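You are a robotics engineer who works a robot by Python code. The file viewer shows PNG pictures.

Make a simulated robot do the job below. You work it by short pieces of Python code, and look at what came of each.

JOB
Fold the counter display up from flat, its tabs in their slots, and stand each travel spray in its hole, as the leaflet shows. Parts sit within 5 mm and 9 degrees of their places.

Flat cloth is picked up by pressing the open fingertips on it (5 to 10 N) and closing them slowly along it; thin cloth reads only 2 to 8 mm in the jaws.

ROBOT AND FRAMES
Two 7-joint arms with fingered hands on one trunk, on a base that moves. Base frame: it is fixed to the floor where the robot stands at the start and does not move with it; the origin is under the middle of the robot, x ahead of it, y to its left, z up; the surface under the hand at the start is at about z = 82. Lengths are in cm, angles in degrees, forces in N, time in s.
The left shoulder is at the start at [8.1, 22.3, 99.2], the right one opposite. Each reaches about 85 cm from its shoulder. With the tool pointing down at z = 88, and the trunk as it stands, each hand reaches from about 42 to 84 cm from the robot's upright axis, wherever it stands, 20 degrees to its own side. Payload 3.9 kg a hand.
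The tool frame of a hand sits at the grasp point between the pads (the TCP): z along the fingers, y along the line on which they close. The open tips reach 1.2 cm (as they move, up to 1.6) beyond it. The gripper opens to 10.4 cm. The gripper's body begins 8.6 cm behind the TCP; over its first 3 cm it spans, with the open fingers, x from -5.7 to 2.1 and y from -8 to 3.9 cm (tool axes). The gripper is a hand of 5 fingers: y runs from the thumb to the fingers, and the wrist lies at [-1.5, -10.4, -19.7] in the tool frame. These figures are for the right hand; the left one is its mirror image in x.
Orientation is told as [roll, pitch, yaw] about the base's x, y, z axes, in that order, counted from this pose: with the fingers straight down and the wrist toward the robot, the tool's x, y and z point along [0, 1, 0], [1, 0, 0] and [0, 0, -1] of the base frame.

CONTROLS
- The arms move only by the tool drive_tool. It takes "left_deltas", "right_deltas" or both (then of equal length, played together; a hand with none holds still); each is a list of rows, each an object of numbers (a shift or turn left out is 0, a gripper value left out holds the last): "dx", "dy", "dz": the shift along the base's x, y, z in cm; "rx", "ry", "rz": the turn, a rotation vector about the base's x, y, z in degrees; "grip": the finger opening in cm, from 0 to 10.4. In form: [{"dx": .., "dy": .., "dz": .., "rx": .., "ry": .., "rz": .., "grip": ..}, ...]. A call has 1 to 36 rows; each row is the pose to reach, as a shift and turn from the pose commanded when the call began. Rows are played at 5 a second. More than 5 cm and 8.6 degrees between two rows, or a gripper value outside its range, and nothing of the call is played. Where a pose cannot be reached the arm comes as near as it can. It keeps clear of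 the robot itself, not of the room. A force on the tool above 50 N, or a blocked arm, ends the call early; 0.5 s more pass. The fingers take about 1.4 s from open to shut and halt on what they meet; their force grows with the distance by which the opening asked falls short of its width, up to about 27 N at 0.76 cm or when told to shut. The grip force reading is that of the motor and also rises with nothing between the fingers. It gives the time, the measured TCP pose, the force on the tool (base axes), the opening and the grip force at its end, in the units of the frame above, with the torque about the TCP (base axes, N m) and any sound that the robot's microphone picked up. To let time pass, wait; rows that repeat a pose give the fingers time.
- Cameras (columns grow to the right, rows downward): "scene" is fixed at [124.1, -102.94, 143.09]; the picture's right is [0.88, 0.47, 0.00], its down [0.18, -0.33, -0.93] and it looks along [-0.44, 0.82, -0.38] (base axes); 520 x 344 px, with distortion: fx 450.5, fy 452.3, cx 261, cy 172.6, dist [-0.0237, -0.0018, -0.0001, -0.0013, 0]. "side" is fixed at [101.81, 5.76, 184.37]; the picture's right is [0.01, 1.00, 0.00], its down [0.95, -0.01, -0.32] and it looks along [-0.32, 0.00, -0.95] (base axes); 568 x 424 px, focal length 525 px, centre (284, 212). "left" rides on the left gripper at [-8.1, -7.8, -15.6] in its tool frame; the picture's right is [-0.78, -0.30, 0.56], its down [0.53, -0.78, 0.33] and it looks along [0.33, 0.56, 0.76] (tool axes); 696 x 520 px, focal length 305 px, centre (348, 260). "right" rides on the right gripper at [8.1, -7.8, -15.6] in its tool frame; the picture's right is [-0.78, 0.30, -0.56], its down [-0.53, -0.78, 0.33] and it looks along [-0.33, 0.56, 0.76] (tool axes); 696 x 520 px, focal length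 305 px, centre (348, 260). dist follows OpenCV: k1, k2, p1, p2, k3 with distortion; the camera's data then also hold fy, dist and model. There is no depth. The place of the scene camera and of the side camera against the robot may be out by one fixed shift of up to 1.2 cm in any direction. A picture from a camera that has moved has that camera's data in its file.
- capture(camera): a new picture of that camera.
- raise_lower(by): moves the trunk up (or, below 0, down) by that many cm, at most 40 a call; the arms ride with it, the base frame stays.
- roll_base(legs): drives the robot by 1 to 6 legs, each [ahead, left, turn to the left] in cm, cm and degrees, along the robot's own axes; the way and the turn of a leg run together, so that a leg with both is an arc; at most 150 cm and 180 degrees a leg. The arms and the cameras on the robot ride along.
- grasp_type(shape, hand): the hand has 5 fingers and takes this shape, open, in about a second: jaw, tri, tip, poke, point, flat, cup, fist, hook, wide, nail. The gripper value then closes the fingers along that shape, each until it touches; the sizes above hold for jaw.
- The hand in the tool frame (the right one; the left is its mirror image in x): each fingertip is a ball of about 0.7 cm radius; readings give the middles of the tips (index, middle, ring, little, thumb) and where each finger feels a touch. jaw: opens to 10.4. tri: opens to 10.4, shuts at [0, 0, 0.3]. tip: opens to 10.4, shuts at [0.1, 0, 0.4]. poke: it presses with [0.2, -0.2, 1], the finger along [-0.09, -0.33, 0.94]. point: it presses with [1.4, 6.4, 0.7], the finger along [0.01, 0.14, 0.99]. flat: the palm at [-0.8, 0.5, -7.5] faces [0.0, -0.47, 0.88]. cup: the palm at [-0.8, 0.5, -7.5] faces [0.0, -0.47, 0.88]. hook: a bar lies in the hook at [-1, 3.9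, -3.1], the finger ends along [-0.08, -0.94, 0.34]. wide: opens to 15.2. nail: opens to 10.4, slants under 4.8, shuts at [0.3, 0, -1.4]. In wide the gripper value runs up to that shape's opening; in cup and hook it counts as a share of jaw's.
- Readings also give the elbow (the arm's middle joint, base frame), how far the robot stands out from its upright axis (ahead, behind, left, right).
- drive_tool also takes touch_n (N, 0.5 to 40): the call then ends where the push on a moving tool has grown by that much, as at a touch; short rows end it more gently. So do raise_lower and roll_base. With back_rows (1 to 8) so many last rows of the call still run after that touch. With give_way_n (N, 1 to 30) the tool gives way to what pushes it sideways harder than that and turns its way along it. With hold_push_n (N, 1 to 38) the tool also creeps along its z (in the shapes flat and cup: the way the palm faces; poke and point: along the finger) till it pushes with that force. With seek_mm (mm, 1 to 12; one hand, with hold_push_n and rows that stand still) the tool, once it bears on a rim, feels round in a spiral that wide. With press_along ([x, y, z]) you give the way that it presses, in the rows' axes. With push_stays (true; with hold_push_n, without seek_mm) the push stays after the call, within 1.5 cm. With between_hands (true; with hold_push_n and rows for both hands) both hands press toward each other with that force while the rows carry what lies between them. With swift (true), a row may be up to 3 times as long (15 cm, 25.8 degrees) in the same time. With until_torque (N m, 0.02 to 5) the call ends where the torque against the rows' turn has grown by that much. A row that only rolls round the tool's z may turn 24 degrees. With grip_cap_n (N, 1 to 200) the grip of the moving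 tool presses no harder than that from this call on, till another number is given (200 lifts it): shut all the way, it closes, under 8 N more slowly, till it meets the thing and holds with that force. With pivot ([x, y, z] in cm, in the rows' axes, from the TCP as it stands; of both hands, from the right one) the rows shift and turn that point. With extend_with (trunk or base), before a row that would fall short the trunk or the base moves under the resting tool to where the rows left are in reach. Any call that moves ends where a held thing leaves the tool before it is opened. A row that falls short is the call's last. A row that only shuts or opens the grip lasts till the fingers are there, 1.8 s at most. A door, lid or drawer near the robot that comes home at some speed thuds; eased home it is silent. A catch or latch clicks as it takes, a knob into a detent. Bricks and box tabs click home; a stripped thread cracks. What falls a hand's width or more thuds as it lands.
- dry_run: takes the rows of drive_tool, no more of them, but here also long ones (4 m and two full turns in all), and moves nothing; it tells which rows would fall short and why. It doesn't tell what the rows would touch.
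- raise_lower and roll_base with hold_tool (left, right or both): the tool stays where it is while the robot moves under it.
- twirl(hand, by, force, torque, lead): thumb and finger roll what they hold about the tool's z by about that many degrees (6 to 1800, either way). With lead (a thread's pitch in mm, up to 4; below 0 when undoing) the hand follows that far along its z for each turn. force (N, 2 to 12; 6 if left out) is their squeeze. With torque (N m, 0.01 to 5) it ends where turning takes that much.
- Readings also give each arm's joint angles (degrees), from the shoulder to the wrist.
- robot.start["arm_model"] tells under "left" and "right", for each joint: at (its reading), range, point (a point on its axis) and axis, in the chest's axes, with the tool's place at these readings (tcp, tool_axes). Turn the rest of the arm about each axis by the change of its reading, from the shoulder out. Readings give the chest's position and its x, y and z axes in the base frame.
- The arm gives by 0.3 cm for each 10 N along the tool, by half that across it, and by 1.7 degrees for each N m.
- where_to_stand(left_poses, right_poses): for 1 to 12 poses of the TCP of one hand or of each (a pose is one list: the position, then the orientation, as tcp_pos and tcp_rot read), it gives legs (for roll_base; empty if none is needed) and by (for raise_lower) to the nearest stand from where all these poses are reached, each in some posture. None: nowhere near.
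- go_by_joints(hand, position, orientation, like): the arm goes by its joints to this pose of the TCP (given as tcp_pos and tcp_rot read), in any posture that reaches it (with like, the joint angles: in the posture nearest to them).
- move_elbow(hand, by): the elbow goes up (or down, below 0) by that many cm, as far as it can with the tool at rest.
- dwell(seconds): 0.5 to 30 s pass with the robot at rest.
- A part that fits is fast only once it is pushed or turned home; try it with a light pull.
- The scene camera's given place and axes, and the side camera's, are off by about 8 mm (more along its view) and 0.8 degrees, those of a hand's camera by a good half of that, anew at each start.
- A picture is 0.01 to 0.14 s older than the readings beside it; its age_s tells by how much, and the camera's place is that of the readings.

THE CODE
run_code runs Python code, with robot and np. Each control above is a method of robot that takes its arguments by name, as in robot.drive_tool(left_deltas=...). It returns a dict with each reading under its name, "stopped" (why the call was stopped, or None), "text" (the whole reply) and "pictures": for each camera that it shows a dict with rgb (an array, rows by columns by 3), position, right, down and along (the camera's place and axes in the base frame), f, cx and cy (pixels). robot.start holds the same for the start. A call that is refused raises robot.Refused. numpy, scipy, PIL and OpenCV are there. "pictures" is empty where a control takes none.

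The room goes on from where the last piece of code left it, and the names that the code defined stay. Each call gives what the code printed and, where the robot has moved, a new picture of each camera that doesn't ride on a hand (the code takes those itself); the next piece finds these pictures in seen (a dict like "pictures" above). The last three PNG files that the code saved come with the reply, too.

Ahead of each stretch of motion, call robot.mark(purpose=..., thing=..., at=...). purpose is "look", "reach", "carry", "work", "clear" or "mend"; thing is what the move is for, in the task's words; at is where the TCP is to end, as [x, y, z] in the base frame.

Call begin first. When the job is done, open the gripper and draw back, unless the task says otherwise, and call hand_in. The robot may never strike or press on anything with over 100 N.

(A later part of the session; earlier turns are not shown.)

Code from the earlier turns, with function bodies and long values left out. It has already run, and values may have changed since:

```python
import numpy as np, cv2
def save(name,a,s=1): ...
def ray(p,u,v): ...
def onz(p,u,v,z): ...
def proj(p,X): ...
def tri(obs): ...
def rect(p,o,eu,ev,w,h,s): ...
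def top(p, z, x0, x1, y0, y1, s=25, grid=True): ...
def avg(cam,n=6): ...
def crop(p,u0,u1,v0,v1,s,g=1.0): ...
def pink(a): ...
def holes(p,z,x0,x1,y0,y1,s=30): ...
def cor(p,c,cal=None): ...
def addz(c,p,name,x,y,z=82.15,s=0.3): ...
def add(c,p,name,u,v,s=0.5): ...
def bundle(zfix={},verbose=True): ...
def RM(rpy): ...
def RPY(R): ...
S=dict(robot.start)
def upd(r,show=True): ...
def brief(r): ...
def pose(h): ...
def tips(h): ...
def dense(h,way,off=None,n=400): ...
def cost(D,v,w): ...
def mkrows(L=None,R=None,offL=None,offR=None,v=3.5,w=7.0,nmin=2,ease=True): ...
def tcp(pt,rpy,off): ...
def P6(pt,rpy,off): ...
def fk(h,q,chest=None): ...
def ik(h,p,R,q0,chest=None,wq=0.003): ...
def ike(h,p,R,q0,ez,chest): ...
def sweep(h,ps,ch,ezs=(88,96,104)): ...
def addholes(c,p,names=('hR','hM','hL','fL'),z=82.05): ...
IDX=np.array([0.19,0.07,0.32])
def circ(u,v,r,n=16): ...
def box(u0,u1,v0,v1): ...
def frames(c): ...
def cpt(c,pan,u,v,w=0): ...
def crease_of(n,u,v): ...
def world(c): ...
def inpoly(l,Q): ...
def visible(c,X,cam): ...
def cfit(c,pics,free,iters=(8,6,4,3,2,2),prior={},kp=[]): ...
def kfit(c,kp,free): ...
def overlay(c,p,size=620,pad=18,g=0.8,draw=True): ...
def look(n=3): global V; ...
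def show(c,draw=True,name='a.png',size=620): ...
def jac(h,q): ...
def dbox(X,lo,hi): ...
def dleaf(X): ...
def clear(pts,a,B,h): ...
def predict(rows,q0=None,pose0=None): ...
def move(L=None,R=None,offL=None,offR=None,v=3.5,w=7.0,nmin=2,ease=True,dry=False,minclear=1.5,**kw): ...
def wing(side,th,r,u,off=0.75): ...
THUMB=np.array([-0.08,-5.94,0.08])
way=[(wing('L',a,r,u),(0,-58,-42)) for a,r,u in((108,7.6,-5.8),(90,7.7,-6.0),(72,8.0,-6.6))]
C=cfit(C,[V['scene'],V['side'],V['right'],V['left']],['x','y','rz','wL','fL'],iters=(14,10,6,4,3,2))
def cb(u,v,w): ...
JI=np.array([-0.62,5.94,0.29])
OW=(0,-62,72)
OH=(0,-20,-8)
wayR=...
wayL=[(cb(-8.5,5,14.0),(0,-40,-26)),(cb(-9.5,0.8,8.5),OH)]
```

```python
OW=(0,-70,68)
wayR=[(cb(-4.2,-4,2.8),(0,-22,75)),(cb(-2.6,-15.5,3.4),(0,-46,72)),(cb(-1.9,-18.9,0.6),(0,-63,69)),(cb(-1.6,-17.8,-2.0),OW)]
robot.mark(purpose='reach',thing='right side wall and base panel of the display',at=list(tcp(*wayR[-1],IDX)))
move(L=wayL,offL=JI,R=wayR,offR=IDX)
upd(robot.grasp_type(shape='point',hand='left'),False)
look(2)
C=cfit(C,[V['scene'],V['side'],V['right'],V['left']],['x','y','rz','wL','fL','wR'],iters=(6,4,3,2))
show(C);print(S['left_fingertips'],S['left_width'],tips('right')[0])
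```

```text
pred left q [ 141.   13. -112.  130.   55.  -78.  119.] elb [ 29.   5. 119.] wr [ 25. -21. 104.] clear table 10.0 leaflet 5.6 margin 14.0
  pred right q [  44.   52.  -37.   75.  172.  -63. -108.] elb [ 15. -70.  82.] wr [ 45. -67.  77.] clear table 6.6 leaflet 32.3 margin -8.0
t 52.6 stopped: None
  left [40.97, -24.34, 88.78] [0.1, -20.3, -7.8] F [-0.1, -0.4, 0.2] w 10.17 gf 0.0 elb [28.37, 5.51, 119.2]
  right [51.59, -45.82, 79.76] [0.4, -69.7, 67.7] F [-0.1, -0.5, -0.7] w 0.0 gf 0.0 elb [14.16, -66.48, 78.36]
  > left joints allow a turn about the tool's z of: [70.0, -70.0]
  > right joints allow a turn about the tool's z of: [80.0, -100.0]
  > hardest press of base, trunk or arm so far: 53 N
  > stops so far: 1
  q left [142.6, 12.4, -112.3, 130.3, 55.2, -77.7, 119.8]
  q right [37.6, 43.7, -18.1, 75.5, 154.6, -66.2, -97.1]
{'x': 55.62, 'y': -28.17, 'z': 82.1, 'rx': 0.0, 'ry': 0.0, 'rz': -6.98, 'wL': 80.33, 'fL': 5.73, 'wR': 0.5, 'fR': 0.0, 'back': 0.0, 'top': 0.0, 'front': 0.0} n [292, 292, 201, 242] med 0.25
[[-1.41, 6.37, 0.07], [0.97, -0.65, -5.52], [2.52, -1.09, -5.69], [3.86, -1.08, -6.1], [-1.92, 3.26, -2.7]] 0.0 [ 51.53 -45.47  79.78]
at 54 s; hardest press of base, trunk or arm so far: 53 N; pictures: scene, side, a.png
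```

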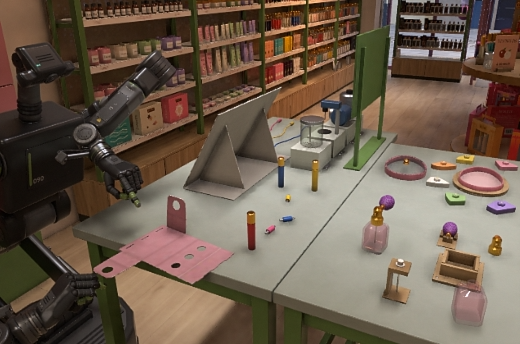

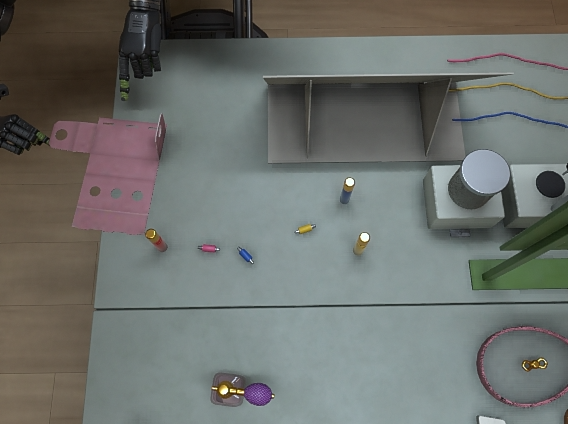

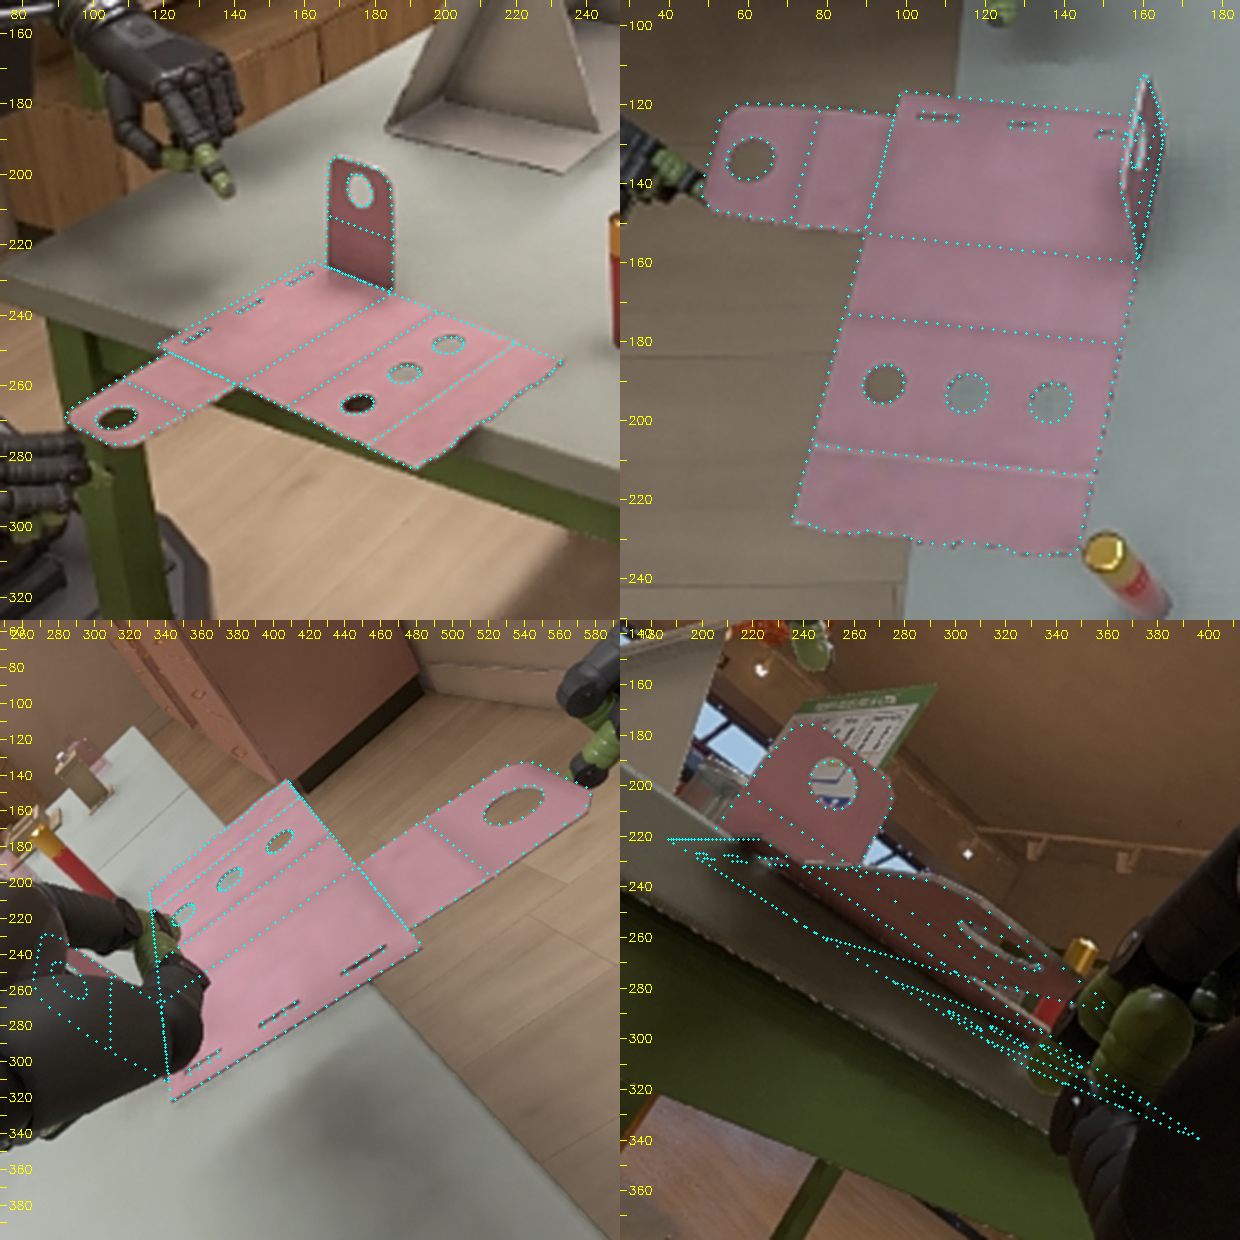

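```python
PI=np.array([-1.41,6.37,0.07]); OH=(0,-14,-7)
robot.mark(purpose='reach',thing='base panel of the display',at=list(tcp(cb(-4.6,0,0.7),OH,PI)))
move(L=[(cb(-5.2,0,3.5),OH),(cb(-4.6,0,1.0),OH)],offL=PI,v=2.2)
upd(robot.drive_tool(left_deltas=[{}]*7,hold_push_n=9,press_along=[0,0,-1],push_stays=True))
print(tips('left')[0],S['left_fingertips'])
assert S['left_ft_force'][2]>4
way=[(wing('R',0,8.2,-1.3,2.1),OW),(wing('R',20,8.0,-1.3,1.3),(0,-68,69)),(wing('R',45,7.7,-1.3,0.8),(0,-64,70)),(wing('R',70,7.6,-1.3),(0,-59,72)),(wing('R',95,7.6,-1.3),(0,-53,74)),(wing('R',112,7.6,-1.3),(0,-48,75)),(wing('R',128,7.6,-1.3),(0,-44,76))]
robot.mark(purpose='work',thing='right side wall of the display',at=list(tcp(*way[-1],IDX)))
move(R=way,offR=IDX,v=1.6,w=4)
look(2);C.update(wR=124,fR=5)
C=cfit(C,[V['scene'],V['side'],V['right'],V['left']],['x','y','rz','wL','fL','wR','fR'],iters=(14,10,6,4,3,2))
show(C)
```

```text
pred left q [ 133.    9. -119.  120.   51.  -71.  117.] elb [ 32.   4. 114.] wr [ 30. -22.  98.] clear table 4.8 leaflet 14.5 margin 24.0
t 56.0 stopped: None
  left [45.04, -25.55, 81.68] [0.0, -13.8, -7.1] F [-0.2, -0.6, 0.2] w 0.0 gf 0.0 elb [32.5, 4.71, 112.55]
  right [51.55, -45.82, 79.74] [0.3, -69.7, 67.6] F [-0.5, -0.4, -0.3] w 0.0 gf 0.1 elb [14.1, -66.72, 77.93]
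  > left_touch: [[-1.3, 5.75, 0.91], -, -, -, -]
  > left joints allow a turn about the tool's z of: [70.0, -80.0]
  > hardest press of base, trunk or arm so far: 53 N
  > stops so far: 1
  q left [130.3, 10.9, -115.7, 119.7, 50.3, -73.6, 114.6]
t 57.9 stopped: None
  left [45.09, -25.56, 80.76] [-0.2, -14.9, -7.1] F [-1.9, 0.9, 7.7] w 0.0 gf 0.1 elb [32.91, 4.27, 111.8]
  right [51.56, -45.82, 79.76] [0.2, -69.7, 67.7] F [-0.5, 0.1, 0.2] w 0.0 gf 0.1 elb [14.69, -66.57, 77.82]
  > left_mean force: [-1.12, 0.67, 3.76]
  > left_still pressing with: 9
  > left_touch: [[-1.42, 6.51, 0.22], -, -, -, -]
  > right_mean force: [0.09, 0.16, 0.13]
  > left joints allow a turn about the tool's z of: [70.0, -80.0]
  > hardest press of base, trunk or arm so far: 53 N
  > stops so far: 1
[ 51.14 -27.74  82.64] [[-1.42, 6.55, -0.2], [1.04, -0.69, -5.78], [2.53, -1.03, -6.22], [3.69, -0.99, -6.71], [-1.76, 3.09, -2.68]]
  pred right q [ 73.  44. -47.  88. 128. -51. -59.] elb [ 24. -66.  87.] wr [ 50. -53.  96.] clear table 10.8 leaflet 37.8 margin 36.0
t 62.0 stopped: None
  left [45.39, -25.6, 80.95] [-0.4, -15.3, -7.0] F [2.5, -0.6, 9.2] w 0.0 gf 0.1 elb [32.76, 4.14, 111.85]
  right [54.23, -31.74, 88.83] [-0.1, -43.8, 76.2] F [-0.3, -0.5, 0.7] w 0.0 gf 0.1 elb [24.6, -64.21, 85.1]
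  > left_still pressing with: 9
  > left_touch: [[-1.42, 6.07, 0.39], -, -, -, -]
  > right_touch: [[0.44, 0.59, 1.18], -, -, -, -]
  > right joints allow a turn about the tool's z of: [30.0, -130.0]
  > hardest press of base, trunk or arm so far: 53 N
  > stops so far: 1
  q right [67.1, 39.3, -36.4, 87.5, 119.3, -57.0, -54.8]
{'x': 56.02, 'y': -28.39, 'z': 82.1, 'rx': 0.0, 'ry': 0.0, 'rz': -6.73, 'wL': 78.63, 'fL': 7.6, 'wR': 125.12, 'fR': 9.13, 'back': 0.0, 'top': 0.0, 'front': 0.0} n [283, 280, 261, 219] med 0.49
at 62 s; hardest press of base, trunk or arm so far: 53 N; pictures: scene, side, a.png
```

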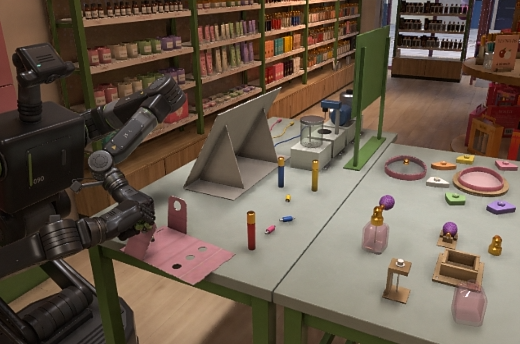

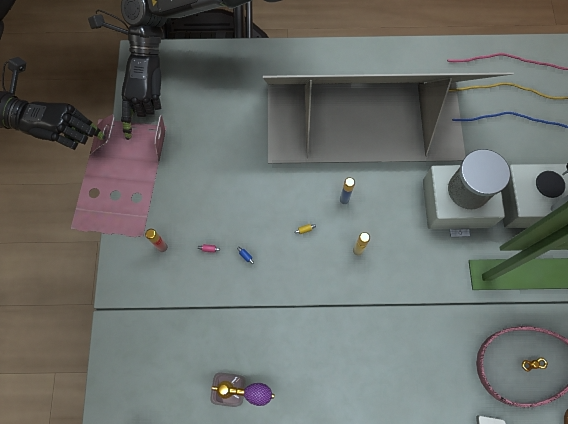

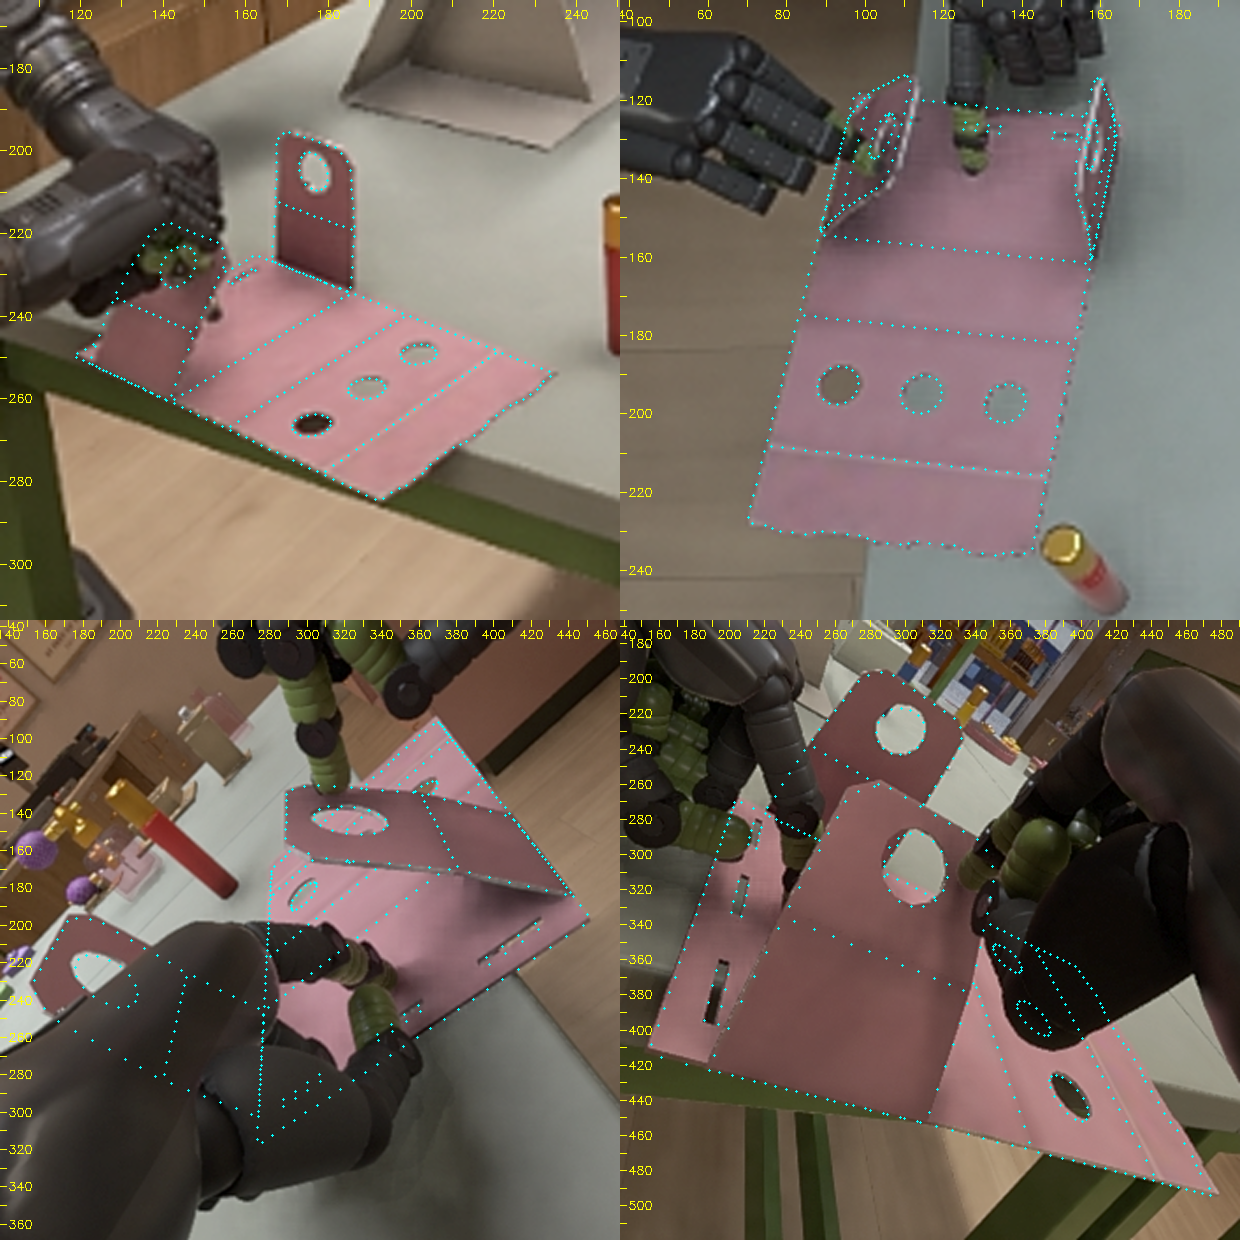

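```python
way=[(wing('R',a,r,-1.5),o) for a,r,o in((108,7.8,(0,-45,76)),(90,8.2,(0,-44,78)),(80,8.8,(0,-38,79)))]+[(cb(-2.0,-9.3,10.6),(0,-27,81)),(cb(-2.1,-8.3,10.9),(0,-22,82))]
robot.mark(purpose='reach',thing='right side flap of the display',at=list(tcp(*way[-1],IDX)))
move(R=way,offR=IDX,v=1.8,w=5)
look(3);C.update(wR=82,fR=6)
C=cfit(C,[V['scene'],V['side'],V['right'],V['left']],['x','y','rz','wL','fL','wR','fR'],iters=(14,10,6,4,3,2))
show(C)
def tocard(X): R,t=frames(C)['base'];return (np.asarray(X)-t)@R
print(tocard(cpt(C,'fR',-2.1,-16.95)),tocard(tips('right')[0]))
for k in('left','right','side'): C2=cfit(C,[V[k],V['scene']],['wR','fR'],iters=(3,2));print(k,tocard(cpt(C2,'fR',-2.1,-16.95)))
print(proj(V['left'],tips('right')[0]),proj(V['right'],tips('right')[0]),proj(V['right'],cpt(C,'fR',-2.1,-16.95)),proj(V['left'],cpt(C,'fR',-2.1,-16.95)))
```

```text
pred right q [ 87.  41. -45.  81. 113. -79. -45.] elb [ 28. -65.  93.] wr [ 52. -54. 108.] clear table 11.4 leaflet 38.4 margin 36.0
t 64.5 stopped: None
  left [45.42, -25.59, 80.93] [-0.4, -15.2, -7.0] F [3.5, -0.4, 9.2] w 9.6 gf 0.0 elb [33.19, 4.08, 112.04]
  right [53.14, -36.43, 93.23] [0.0, -22.2, 82.0] F [-0.2, -0.6, -0.6] w 0.0 gf 0.0 elb [27.95, -65.01, 92.88]
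  > left_still pressing with: 9
  > left_touch: [[-1.4, 6.1, 0.42], -, -, -, -]
  > right joints allow a turn about the tool's z of: [240.0, -70.0]
  > hardest press of base, trunk or arm so far: 53 N
  > stops so far: 1
  q right [86.7, 40.7, -44.2, 81.1, 113.1, -79.1, -44.6]
{'x': 56.03, 'y': -28.3, 'z': 82.1, 'rx': 0.0, 'ry': 0.0, 'rz': -7.06, 'wL': 78.73, 'fL': 7.78, 'wR': 84.33, 'fR': -2.31, 'back': 0.0, 'top': 0.0, 'front': 0.0} n [307, 295, 263, 234] med 0.27
[-2.1  -8.65  9.38] [-2.09 -8.38 10.81]
{'x': 56.03, 'y': -28.3, 'z': 82.1, 'rx': 0.0, 'ry': 0.0, 'rz': -7.06, 'wL': 78.73, 'fL': 7.78, 'wR': 83.8, 'fR': -1.59, 'back': 0.0, 'top': 0.0, 'front': 0.0} n [237, 307] med 0.31
left [-2.1  -8.67  9.38]
{'x': 56.03, 'y': -28.3, 'z': 82.1, 'rx': 0.0, 'ry': 0.0, 'rz': -7.06, 'wL': 78.73, 'fL': 7.78, 'wR': 84.12, 'fR': -0.26, 'back': 0.0, 'top': 0.0, 'front': 0.0} n [261, 308] med 0.25
right [-2.1  -8.49  9.4 ]
{'x': 56.03, 'y': -28.3, 'z': 82.1, 'rx': 0.0, 'ry': 0.0, 'rz': -7.06, 'wL': 78.73, 'fL': 7.78, 'wR': 85.01, 'fR': -2.07, 'back': 0.0, 'top': 0.0, 'front': 0.0} n [299, 306] med 0.25
side [-2.1  -8.51  9.39]
[332.05  -9.62] [340.71 316.32] [326.69 330.65] [352.58  13.89]
at 65 s; hardest press of base, trunk or arm so far: 53 N; pictures: scene, side, a.png
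```

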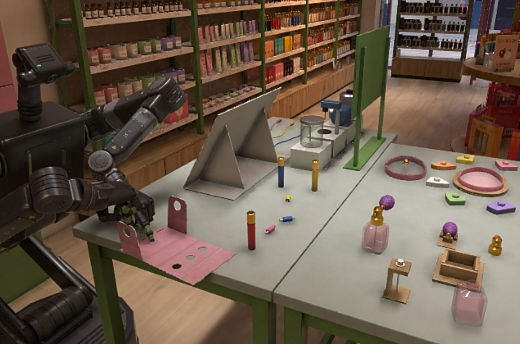

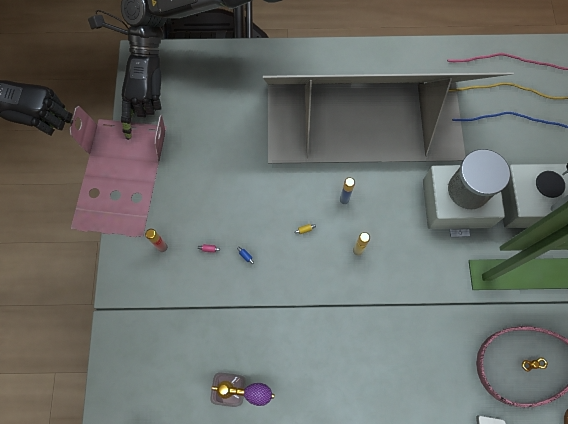

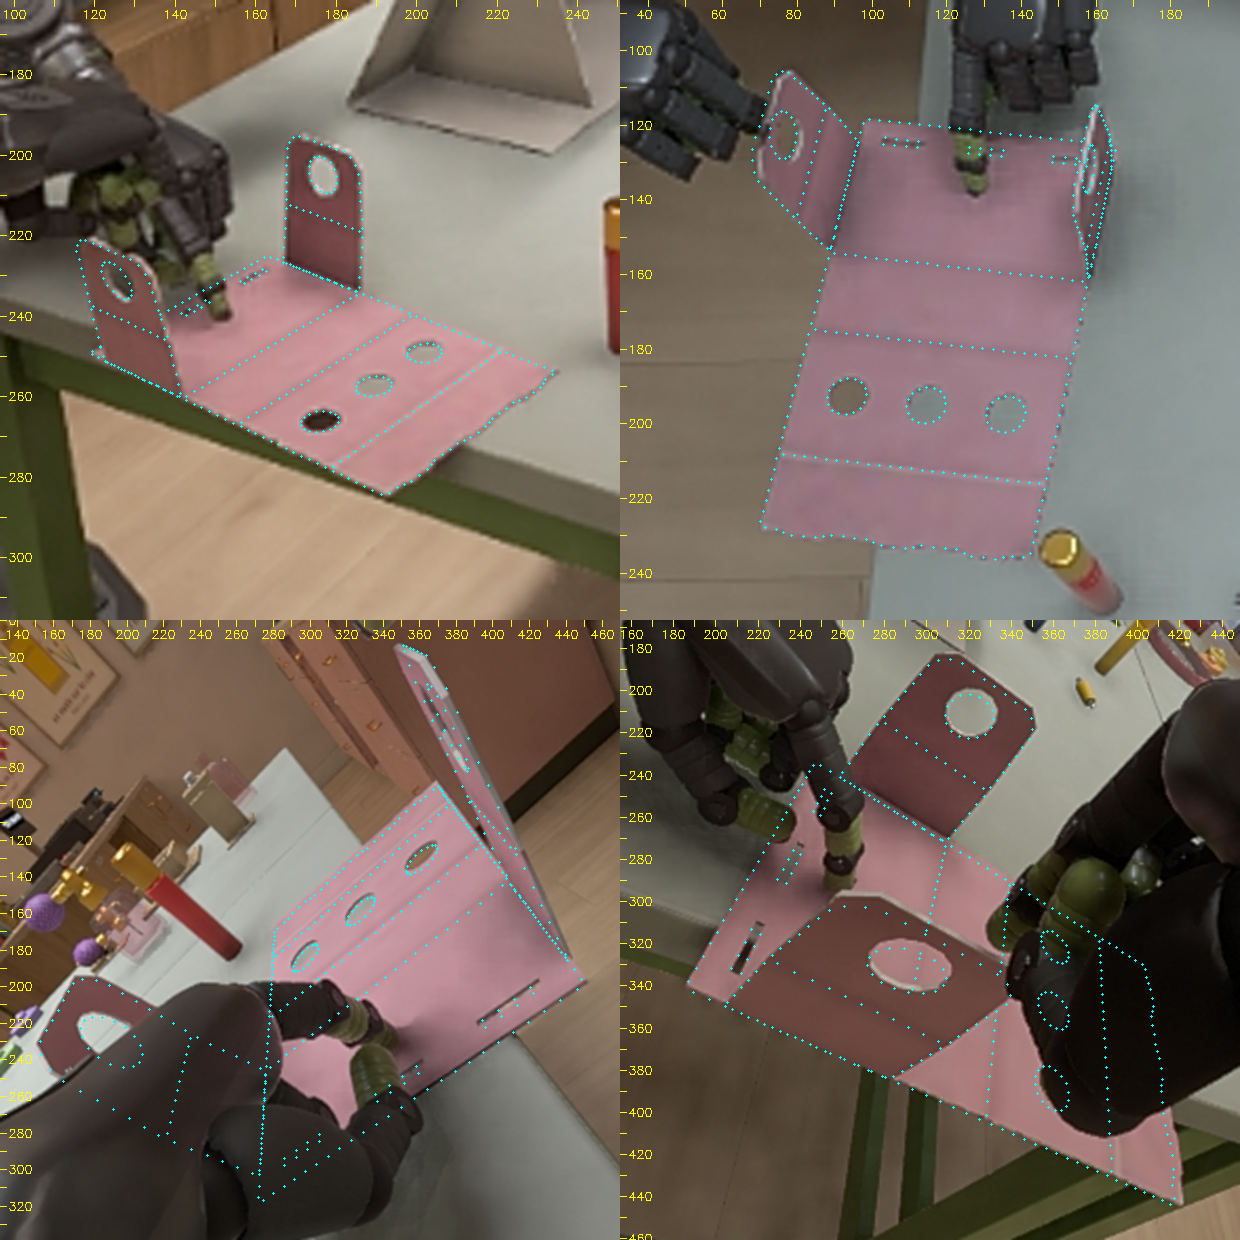

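```python
def ftip(side,a,b,u,r2=5.3,ball=0.75,roll=0.45):
    s=1 if side=='L' else -1;A=np.radians(a);B=np.radians(a+b);ex=max(0,B-np.pi)
    r=r2-roll*ex
    v=7.5+4.15*np.cos(A)+r*np.cos(B)-ball*np.sin(ex);w=4.15*np.sin(A)+r*np.sin(B)+ball*np.cos(ex)
    return cb(u,s*v,w)
OF=(0,-22,82)
robot.mark(purpose='work',thing='right side flap of the display',at=list(tcp(ftip('R',102,118,-2.1),(0,-3,82),IDX)))
move(R=[(cb(-2.1,-8.6,10.5),OF)],offR=IDX,v=0.3)
upd(robot.drive_tool(right_deltas=[dict(dz=-0.08*i) for i in range(1,9)],touch_n=2.0))
print(tocard(tips('right')[0]))
p,R=pose('right');
print(S.get('right_touch'))
look(2);show(C)
```

```text
pred right q [ 86.  41. -44.  81. 113. -79. -45.] elb [ 28. -65.  93.] wr [ 52. -54. 107.] clear table 17.6 leaflet 39.4 margin 36.0
t 65.5 stopped: None
  left [45.37, -25.59, 80.95] [-0.3, -15.3, -7.0] F [1.2, -0.1, 9.0] w 0.0 gf 0.0 elb [33.19, 4.08, 112.04]
  right [52.91, -36.85, 92.83] [-0.1, -22.3, 82.1] F [0.3, 0.6, 0.1] w 0.0 gf 0.0 elb [27.58, -64.96, 92.82]
  > left_still pressing with: 9
  > left_touch: [[-1.38, 6.11, 0.39], -, -, -, -]
  > right joints allow a turn about the tool's z of: [240.0, -100.0]
  > hardest press of base, trunk or arm so far: 53 N
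  > stops so far: 1
  q right [86.1, 41.3, -43.9, 81.3, 113.3, -79.1, -45.1]
t 67.9 stopped: stopped in row 8 (right hand): the force on the tool changed by as much as was asked; the commanded pose now lies on the row's line, as far along as the tool got
  left [45.37, -25.6, 80.95] [-0.3, -15.3, -7.0] F [1.3, -0.3, 10.0] w 0.0 gf 0.0 elb [33.0, 4.44, 112.04]
  right [53.01, -36.81, 92.24] [-0.1, -22.3, 82.1] F [0.2, -0.4, 0.1] w 0.0 gf 0.1 elb [27.74, -65.02, 92.49]
  > left_still pressing with: 9
  > left_touch: [[-1.35, 6.07, 0.34], -, -, -, -]
  > right_touch: [[0.36, 0.16, 0.98], -, -, -, -]
  > right joints allow a turn about the tool's z of: [240.0, -110.0]
  > hardest press of base, trunk or arm so far: 53 N
  > stops so far: 1
  > stopped in row 8 (right hand): the force on the tool changed by as much as was asked; the commanded pose now lies on the row's line, as far along as the tool got
[-2.17 -8.78  9.82]
[[0.36, 0.16, 0.98], None, None, None, None]
at 68 s; hardest press of base, trunk or arm so far: 53 N; pictures: scene, side, a.png
```

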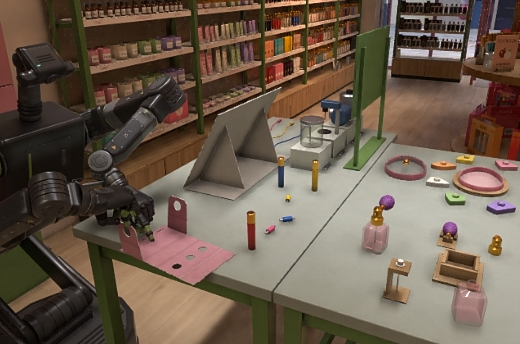

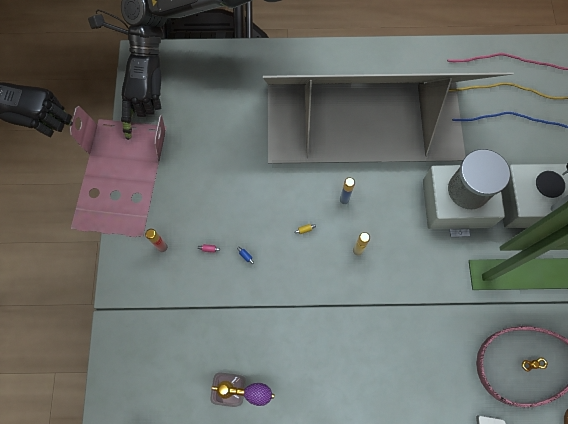

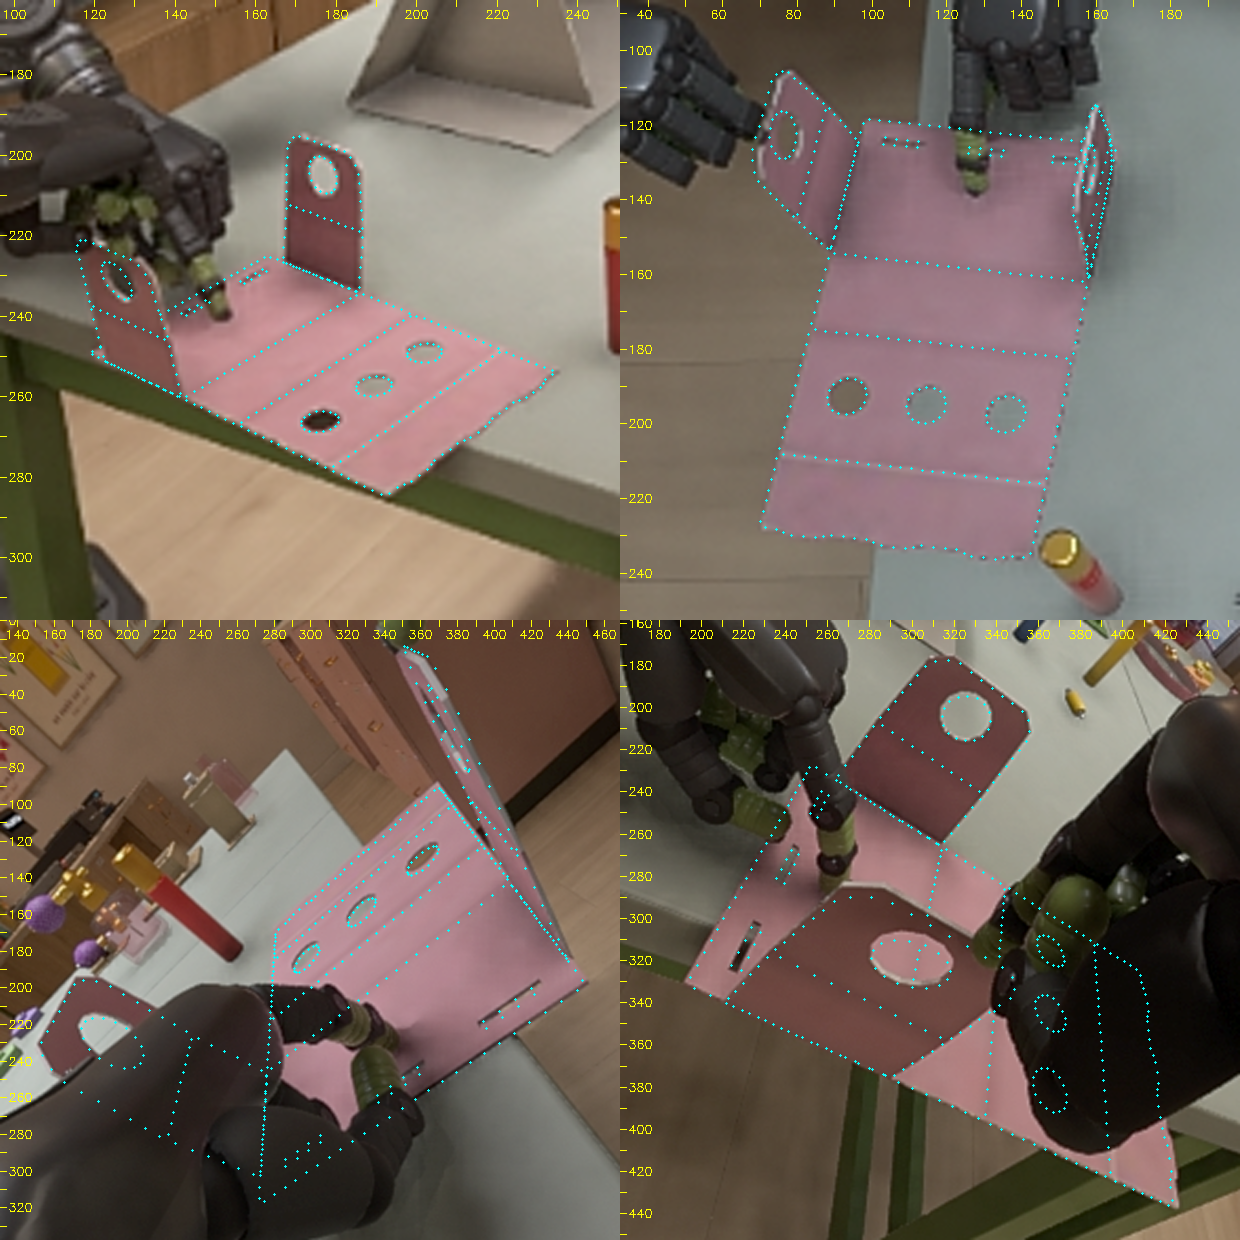

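```python
d0=tips('right')[0]-ftip('R',83.5,-1,-2.1);print(d0)
def fp(side,a,b,u,i=0): 
    X=ftip(side,a,b,u);h=cb(u,7.5 if side=='L' else -7.5,0);return X+d0-i*(X-h)/np.linalg.norm(X-h)
way=[(fp('R',a,b,-2.1,i),OF) for a,b,i in((85,0,.1),(92,4,.17),(101,10,.22),(107,25,.22),(109,48,.15))]
move(R=way,offR=IDX,v=0.55,ease=False)
look(2);C.update(wR=109,fR=48)
C=cfit(C,[V['scene'],V['side'],V['right'],V['left']],['x','y','rz','wR','fR'],iters=(16,10,6,4,3,2))
show(C)
```

```text
[-0.09 -0.1  -0.31]
  pred right q [ 84.  34. -48.  82. 107. -72. -43.] elb [ 30. -62.  91.] wr [ 53. -47. 103.] clear table 11.6 leaflet 32.9 margin 43.0
t 71.5 stopped: None
  left [45.35, -25.58, 80.94] [-0.5, -15.2, -7.0] F [1.7, -1.0, 10.1] w 0.0 gf 0.2 elb [32.95, 4.35, 111.96]
  right [53.76, -29.64, 89.0] [0.2, -21.5, 82.0] F [-0.6, 1.1, 1.9] w 0.0 gf 0.0 elb [29.64, -61.7, 90.88]
  > left_still pressing with: 9
  > left_touch: [[-1.45, 6.08, 0.41], -, -, -, -]
  > right_touch: [[0.01, 0.71, 1.07], -, -, -, -]
  > right joints allow a turn about the tool's z of: [230.0, -120.0]
  > hardest press of base, trunk or arm so far: 53 N
  > stops so far: 1
  q right [83.6, 33.8, -47.3, 82.3, 106.4, -72.5, -42.2]
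{'x': 55.93, 'y': -28.42, 'z': 82.1, 'rx': 0.0, 'ry': 0.0, 'rz': -6.78, 'wL': 78.73, 'fL': 7.78, 'wR': 125.05, 'fR': 22.67, 'back': 0.0, 'top': 0.0, 'front': 0.0} n [284, 252, 264, 220] med 0.5
at 72 s; hardest press of base, trunk or arm so far: 53 N; pictures: scene, side, a.png
```

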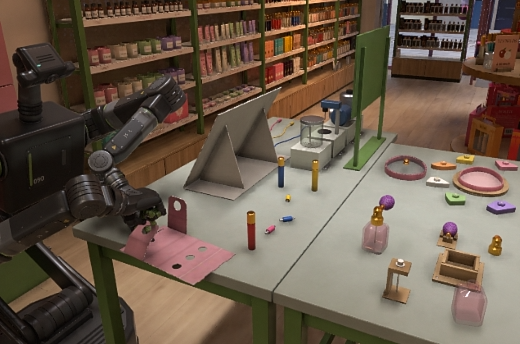

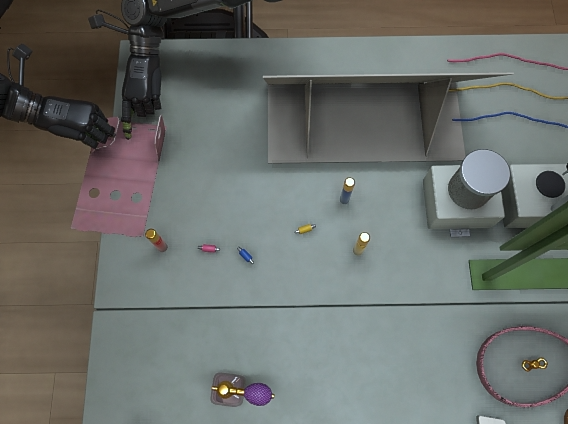

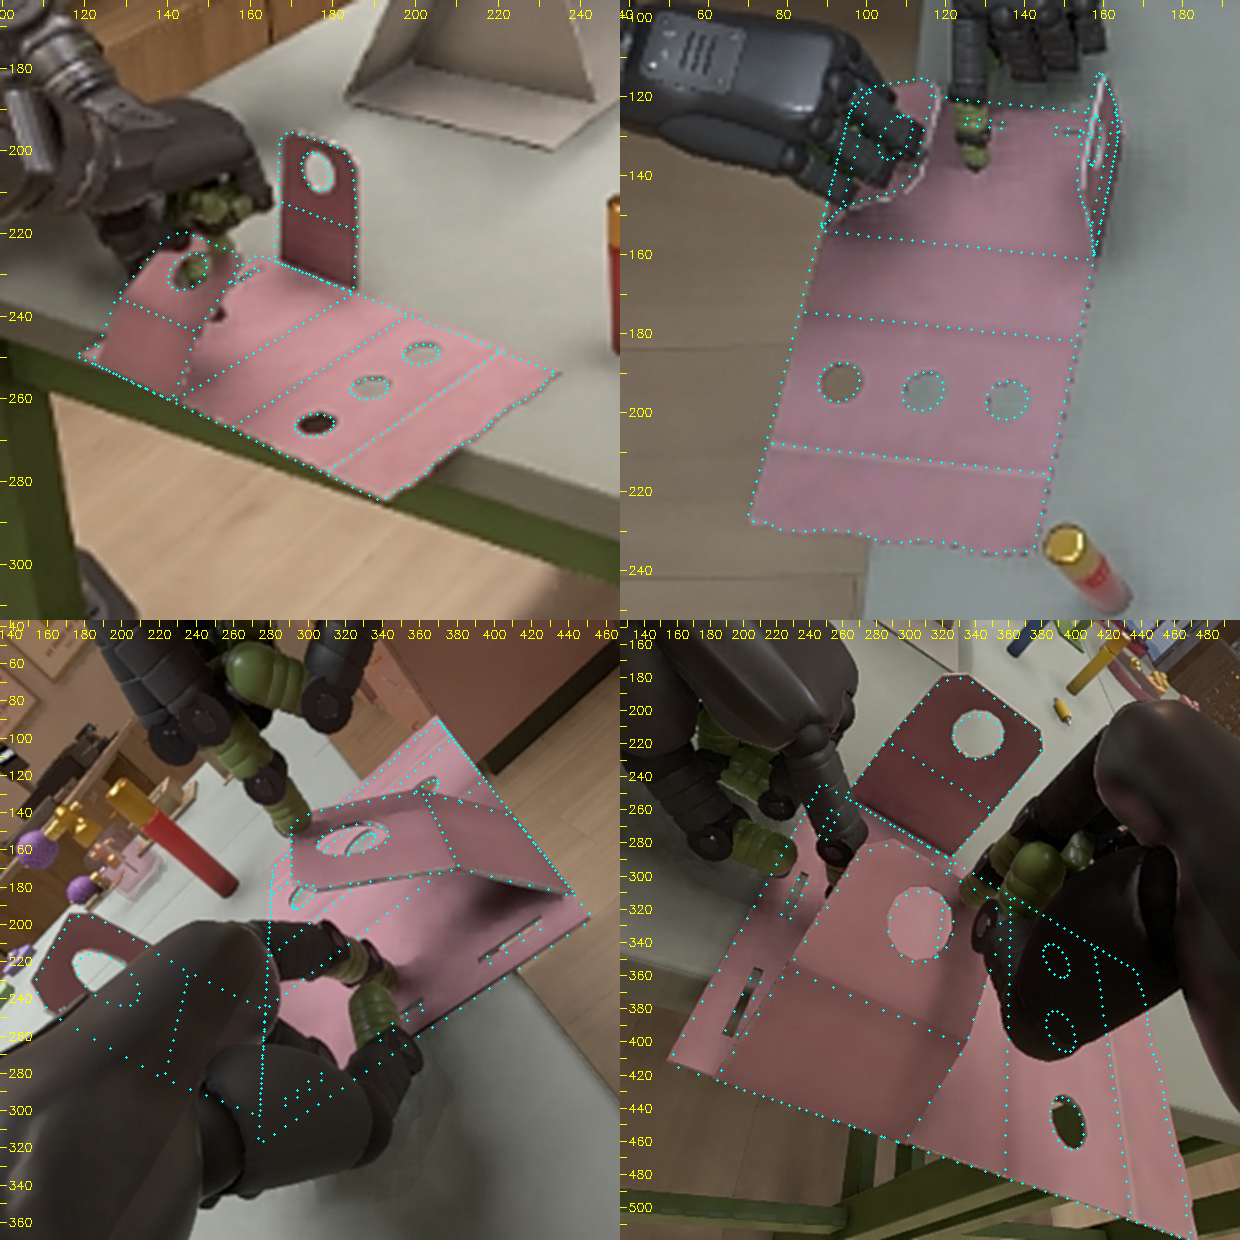

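```python
robot.mark(purpose='reach',thing='front lip of the display base',at=list(tcp(cb(-7.7,2.3,0.7),OH,PI)))
u0=tocard(tips('left')[0]);print(u0)
move(L=[(cb(u0[0]-0.2,u0[1]+0.1,1.9),OH),(cb(-7.0,1.8,2.3),OH),(cb(-7.7,2.3,1.2),OH)],offL=PI,v=1.3)
upd(robot.drive_tool(left_deltas=[{}]*6,hold_push_n=8,press_along=[0,0,-1],push_stays=True))
print(tocard(tips('left')[0]),tocard(tips('right')[0]))
look(2)
C=cfit(C,[V['scene'],V['side'],V['right'],V['left']],['x','y','rz','wR','fR'],iters=(10,6,4,3,2))
show(C);print(tocard(tips('left')[0]),tocard(tips('right')[0]),tocard(cpt(C,'fR',-2.1,-16.95)))
```

```text
[-4.88  0.2   0.53]
  pred left q [ 131.   14. -116.  127.   49.  -77.  118.] elb [ 32.   6. 113.] wr [ 28. -20.  99.] clear table 4.3 leaflet 13.0 margin 17.0
t 73.3 stopped: None
  left [42.25, -23.07, 81.47] [0.5, -12.7, -7.2] F [-0.1, 0.6, 0.8] w 9.6 gf 0.1 elb [31.91, 6.55, 113.39]
  right [53.77, -29.69, 89.0] [0.2, -21.5, 81.9] F [0.7, -1.1, 0.9] w 0.0 gf 0.0 elb [29.64, -61.55, 90.78]
  > left_touch: [[-1.38, 6.09, 0.64], -, -, -, -]
  > left joints allow a turn about the tool's z of: [70.0, -80.0]
  > hardest press of base, trunk or arm so far: 53 N
  > stops so far: 1
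  q left [131.6, 14.1, -116.0, 127.0, 50.5, -76.0, 116.8]
t 75.1 stopped: None
  left [42.28, -22.96, 81.08] [0.2, -13.7, -7.1] F [-1.3, 1.1, 6.9] w 0.01 gf 0.0 elb [31.88, 6.36, 112.81]
  right [53.75, -29.66, 88.96] [0.2, -21.5, 81.9] F [-0.8, -0.3, 0.4] w 0.0 gf 0.1 elb [29.78, -61.25, 90.71]
  > left_mean force: [-1.91, 1.04, 5.88]
  > left_still pressing with: 8
  > left_touch: [[-1.4, 6.33, 0.38], -, -, -, -]
  > right_mean force: [-0.11, -0.19, 0.21]
  > left joints allow a turn about the tool's z of: [70.0, -80.0]
  > hardest press of base, trunk or arm so far: 53 N
  > stops so far: 1
[-8.02  2.45  0.64] [-2.13 -1.43  6.61]
{'x': 55.39, 'y': -27.84, 'z': 82.1, 'rx': 0.0, 'ry': 0.0, 'rz': -5.97, 'wL': 78.73, 'fL': 7.78, 'wR': 123.25, 'fR': 18.41, 'back': 0.0, 'top': 0.0, 'front': 0.0} n [275, 191, 194, 200] med 0.48
[-7.39  2.05  0.64] [-1.55 -1.92  6.61] [-2.1  -1.07  6.76]
at 75 s; hardest press of base, trunk or arm so far: 53 N; pictures: scene, side, a.png
```

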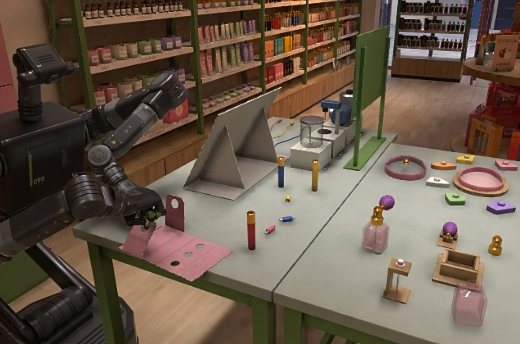

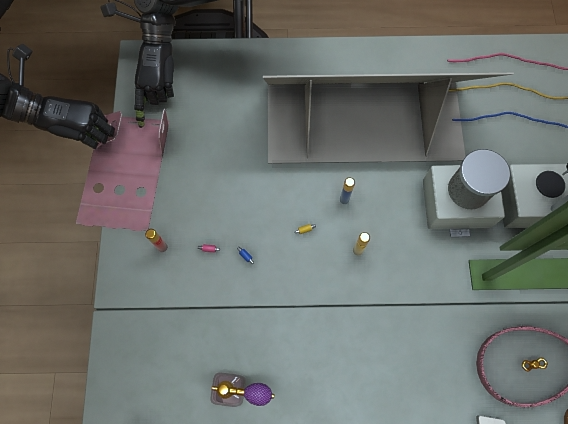

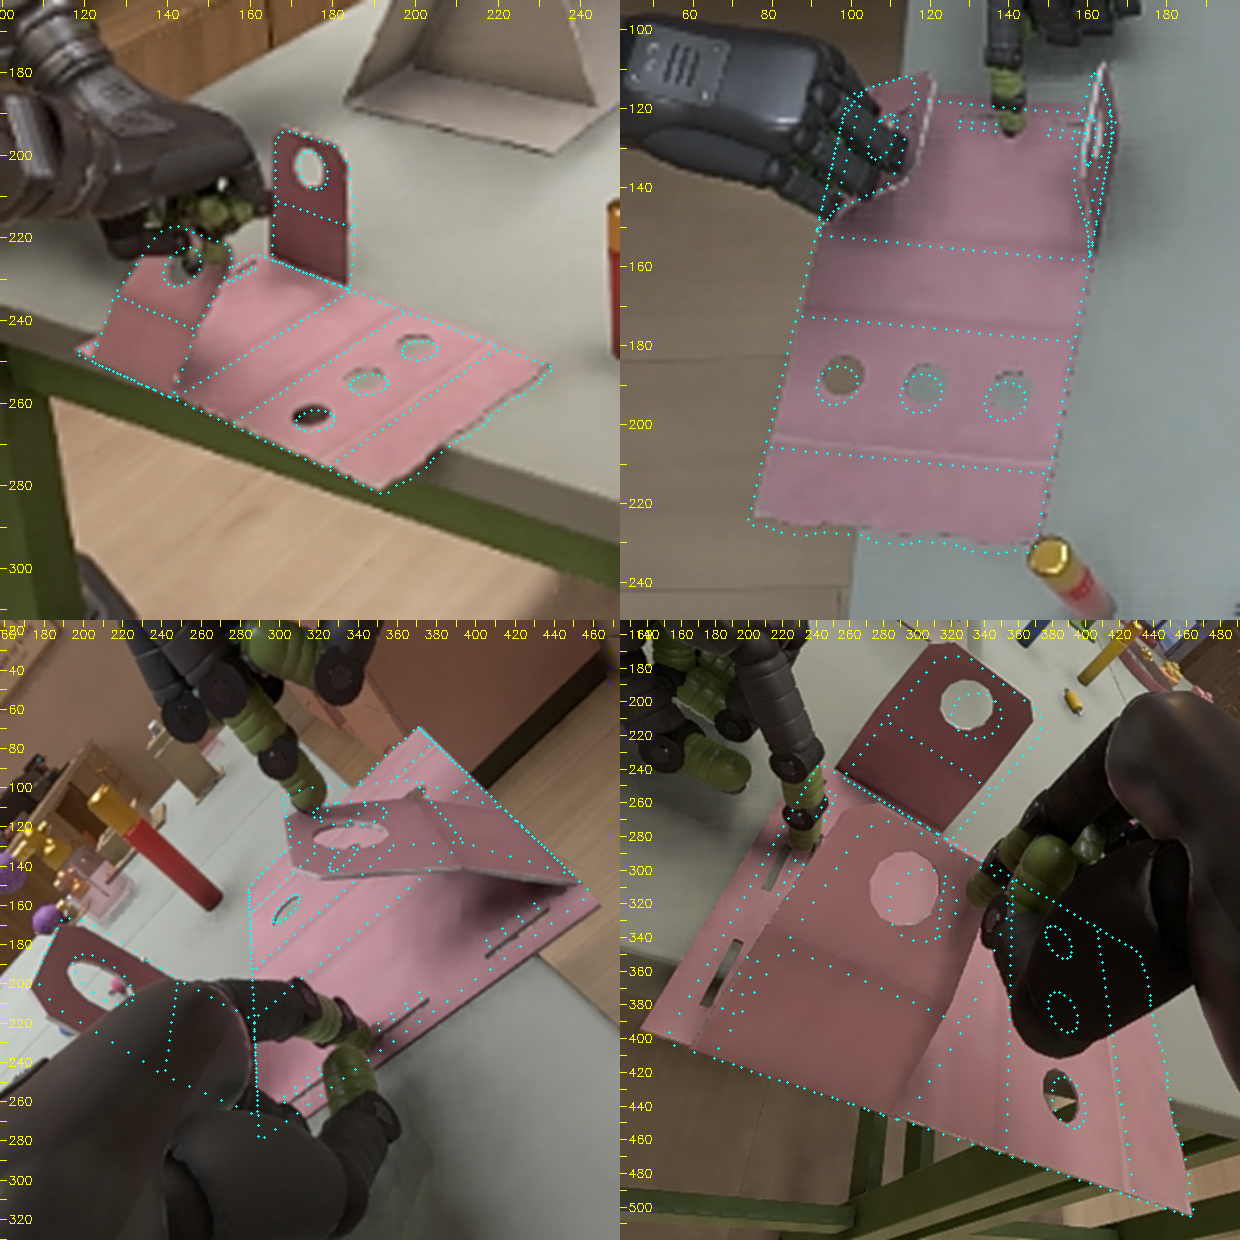

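```python
C.update(x=54.9,y=-27.75)
C=cfit(C,[V['scene'],V['side'],V['right'],V['left']],['x','y','rz','wR','fR'],iters=(10,8,6,4,3,2))
show(C);print(tocard(tips('left')[0]),tocard(tips('right')[0]),tocard(cpt(C,'fR',-2.1,-16.95)))
```

```text
{'x': 54.71, 'y': -27.77, 'z': 82.1, 'rx': 0.0, 'ry': 0.0, 'rz': -5.99, 'wL': 78.73, 'fL': 7.78, 'wR': 129.42, 'fR': 13.72, 'back': 0.0, 'top': 0.0, 'front': 0.0} n [287, 256, 277, 270] med 0.5
[-6.71  2.05  0.64] [-0.87 -1.92  6.61] [-2.1  -0.62  6.39]
at 75 s; hardest press of base, trunk or arm so far: 53 N; pictures: a.png
```

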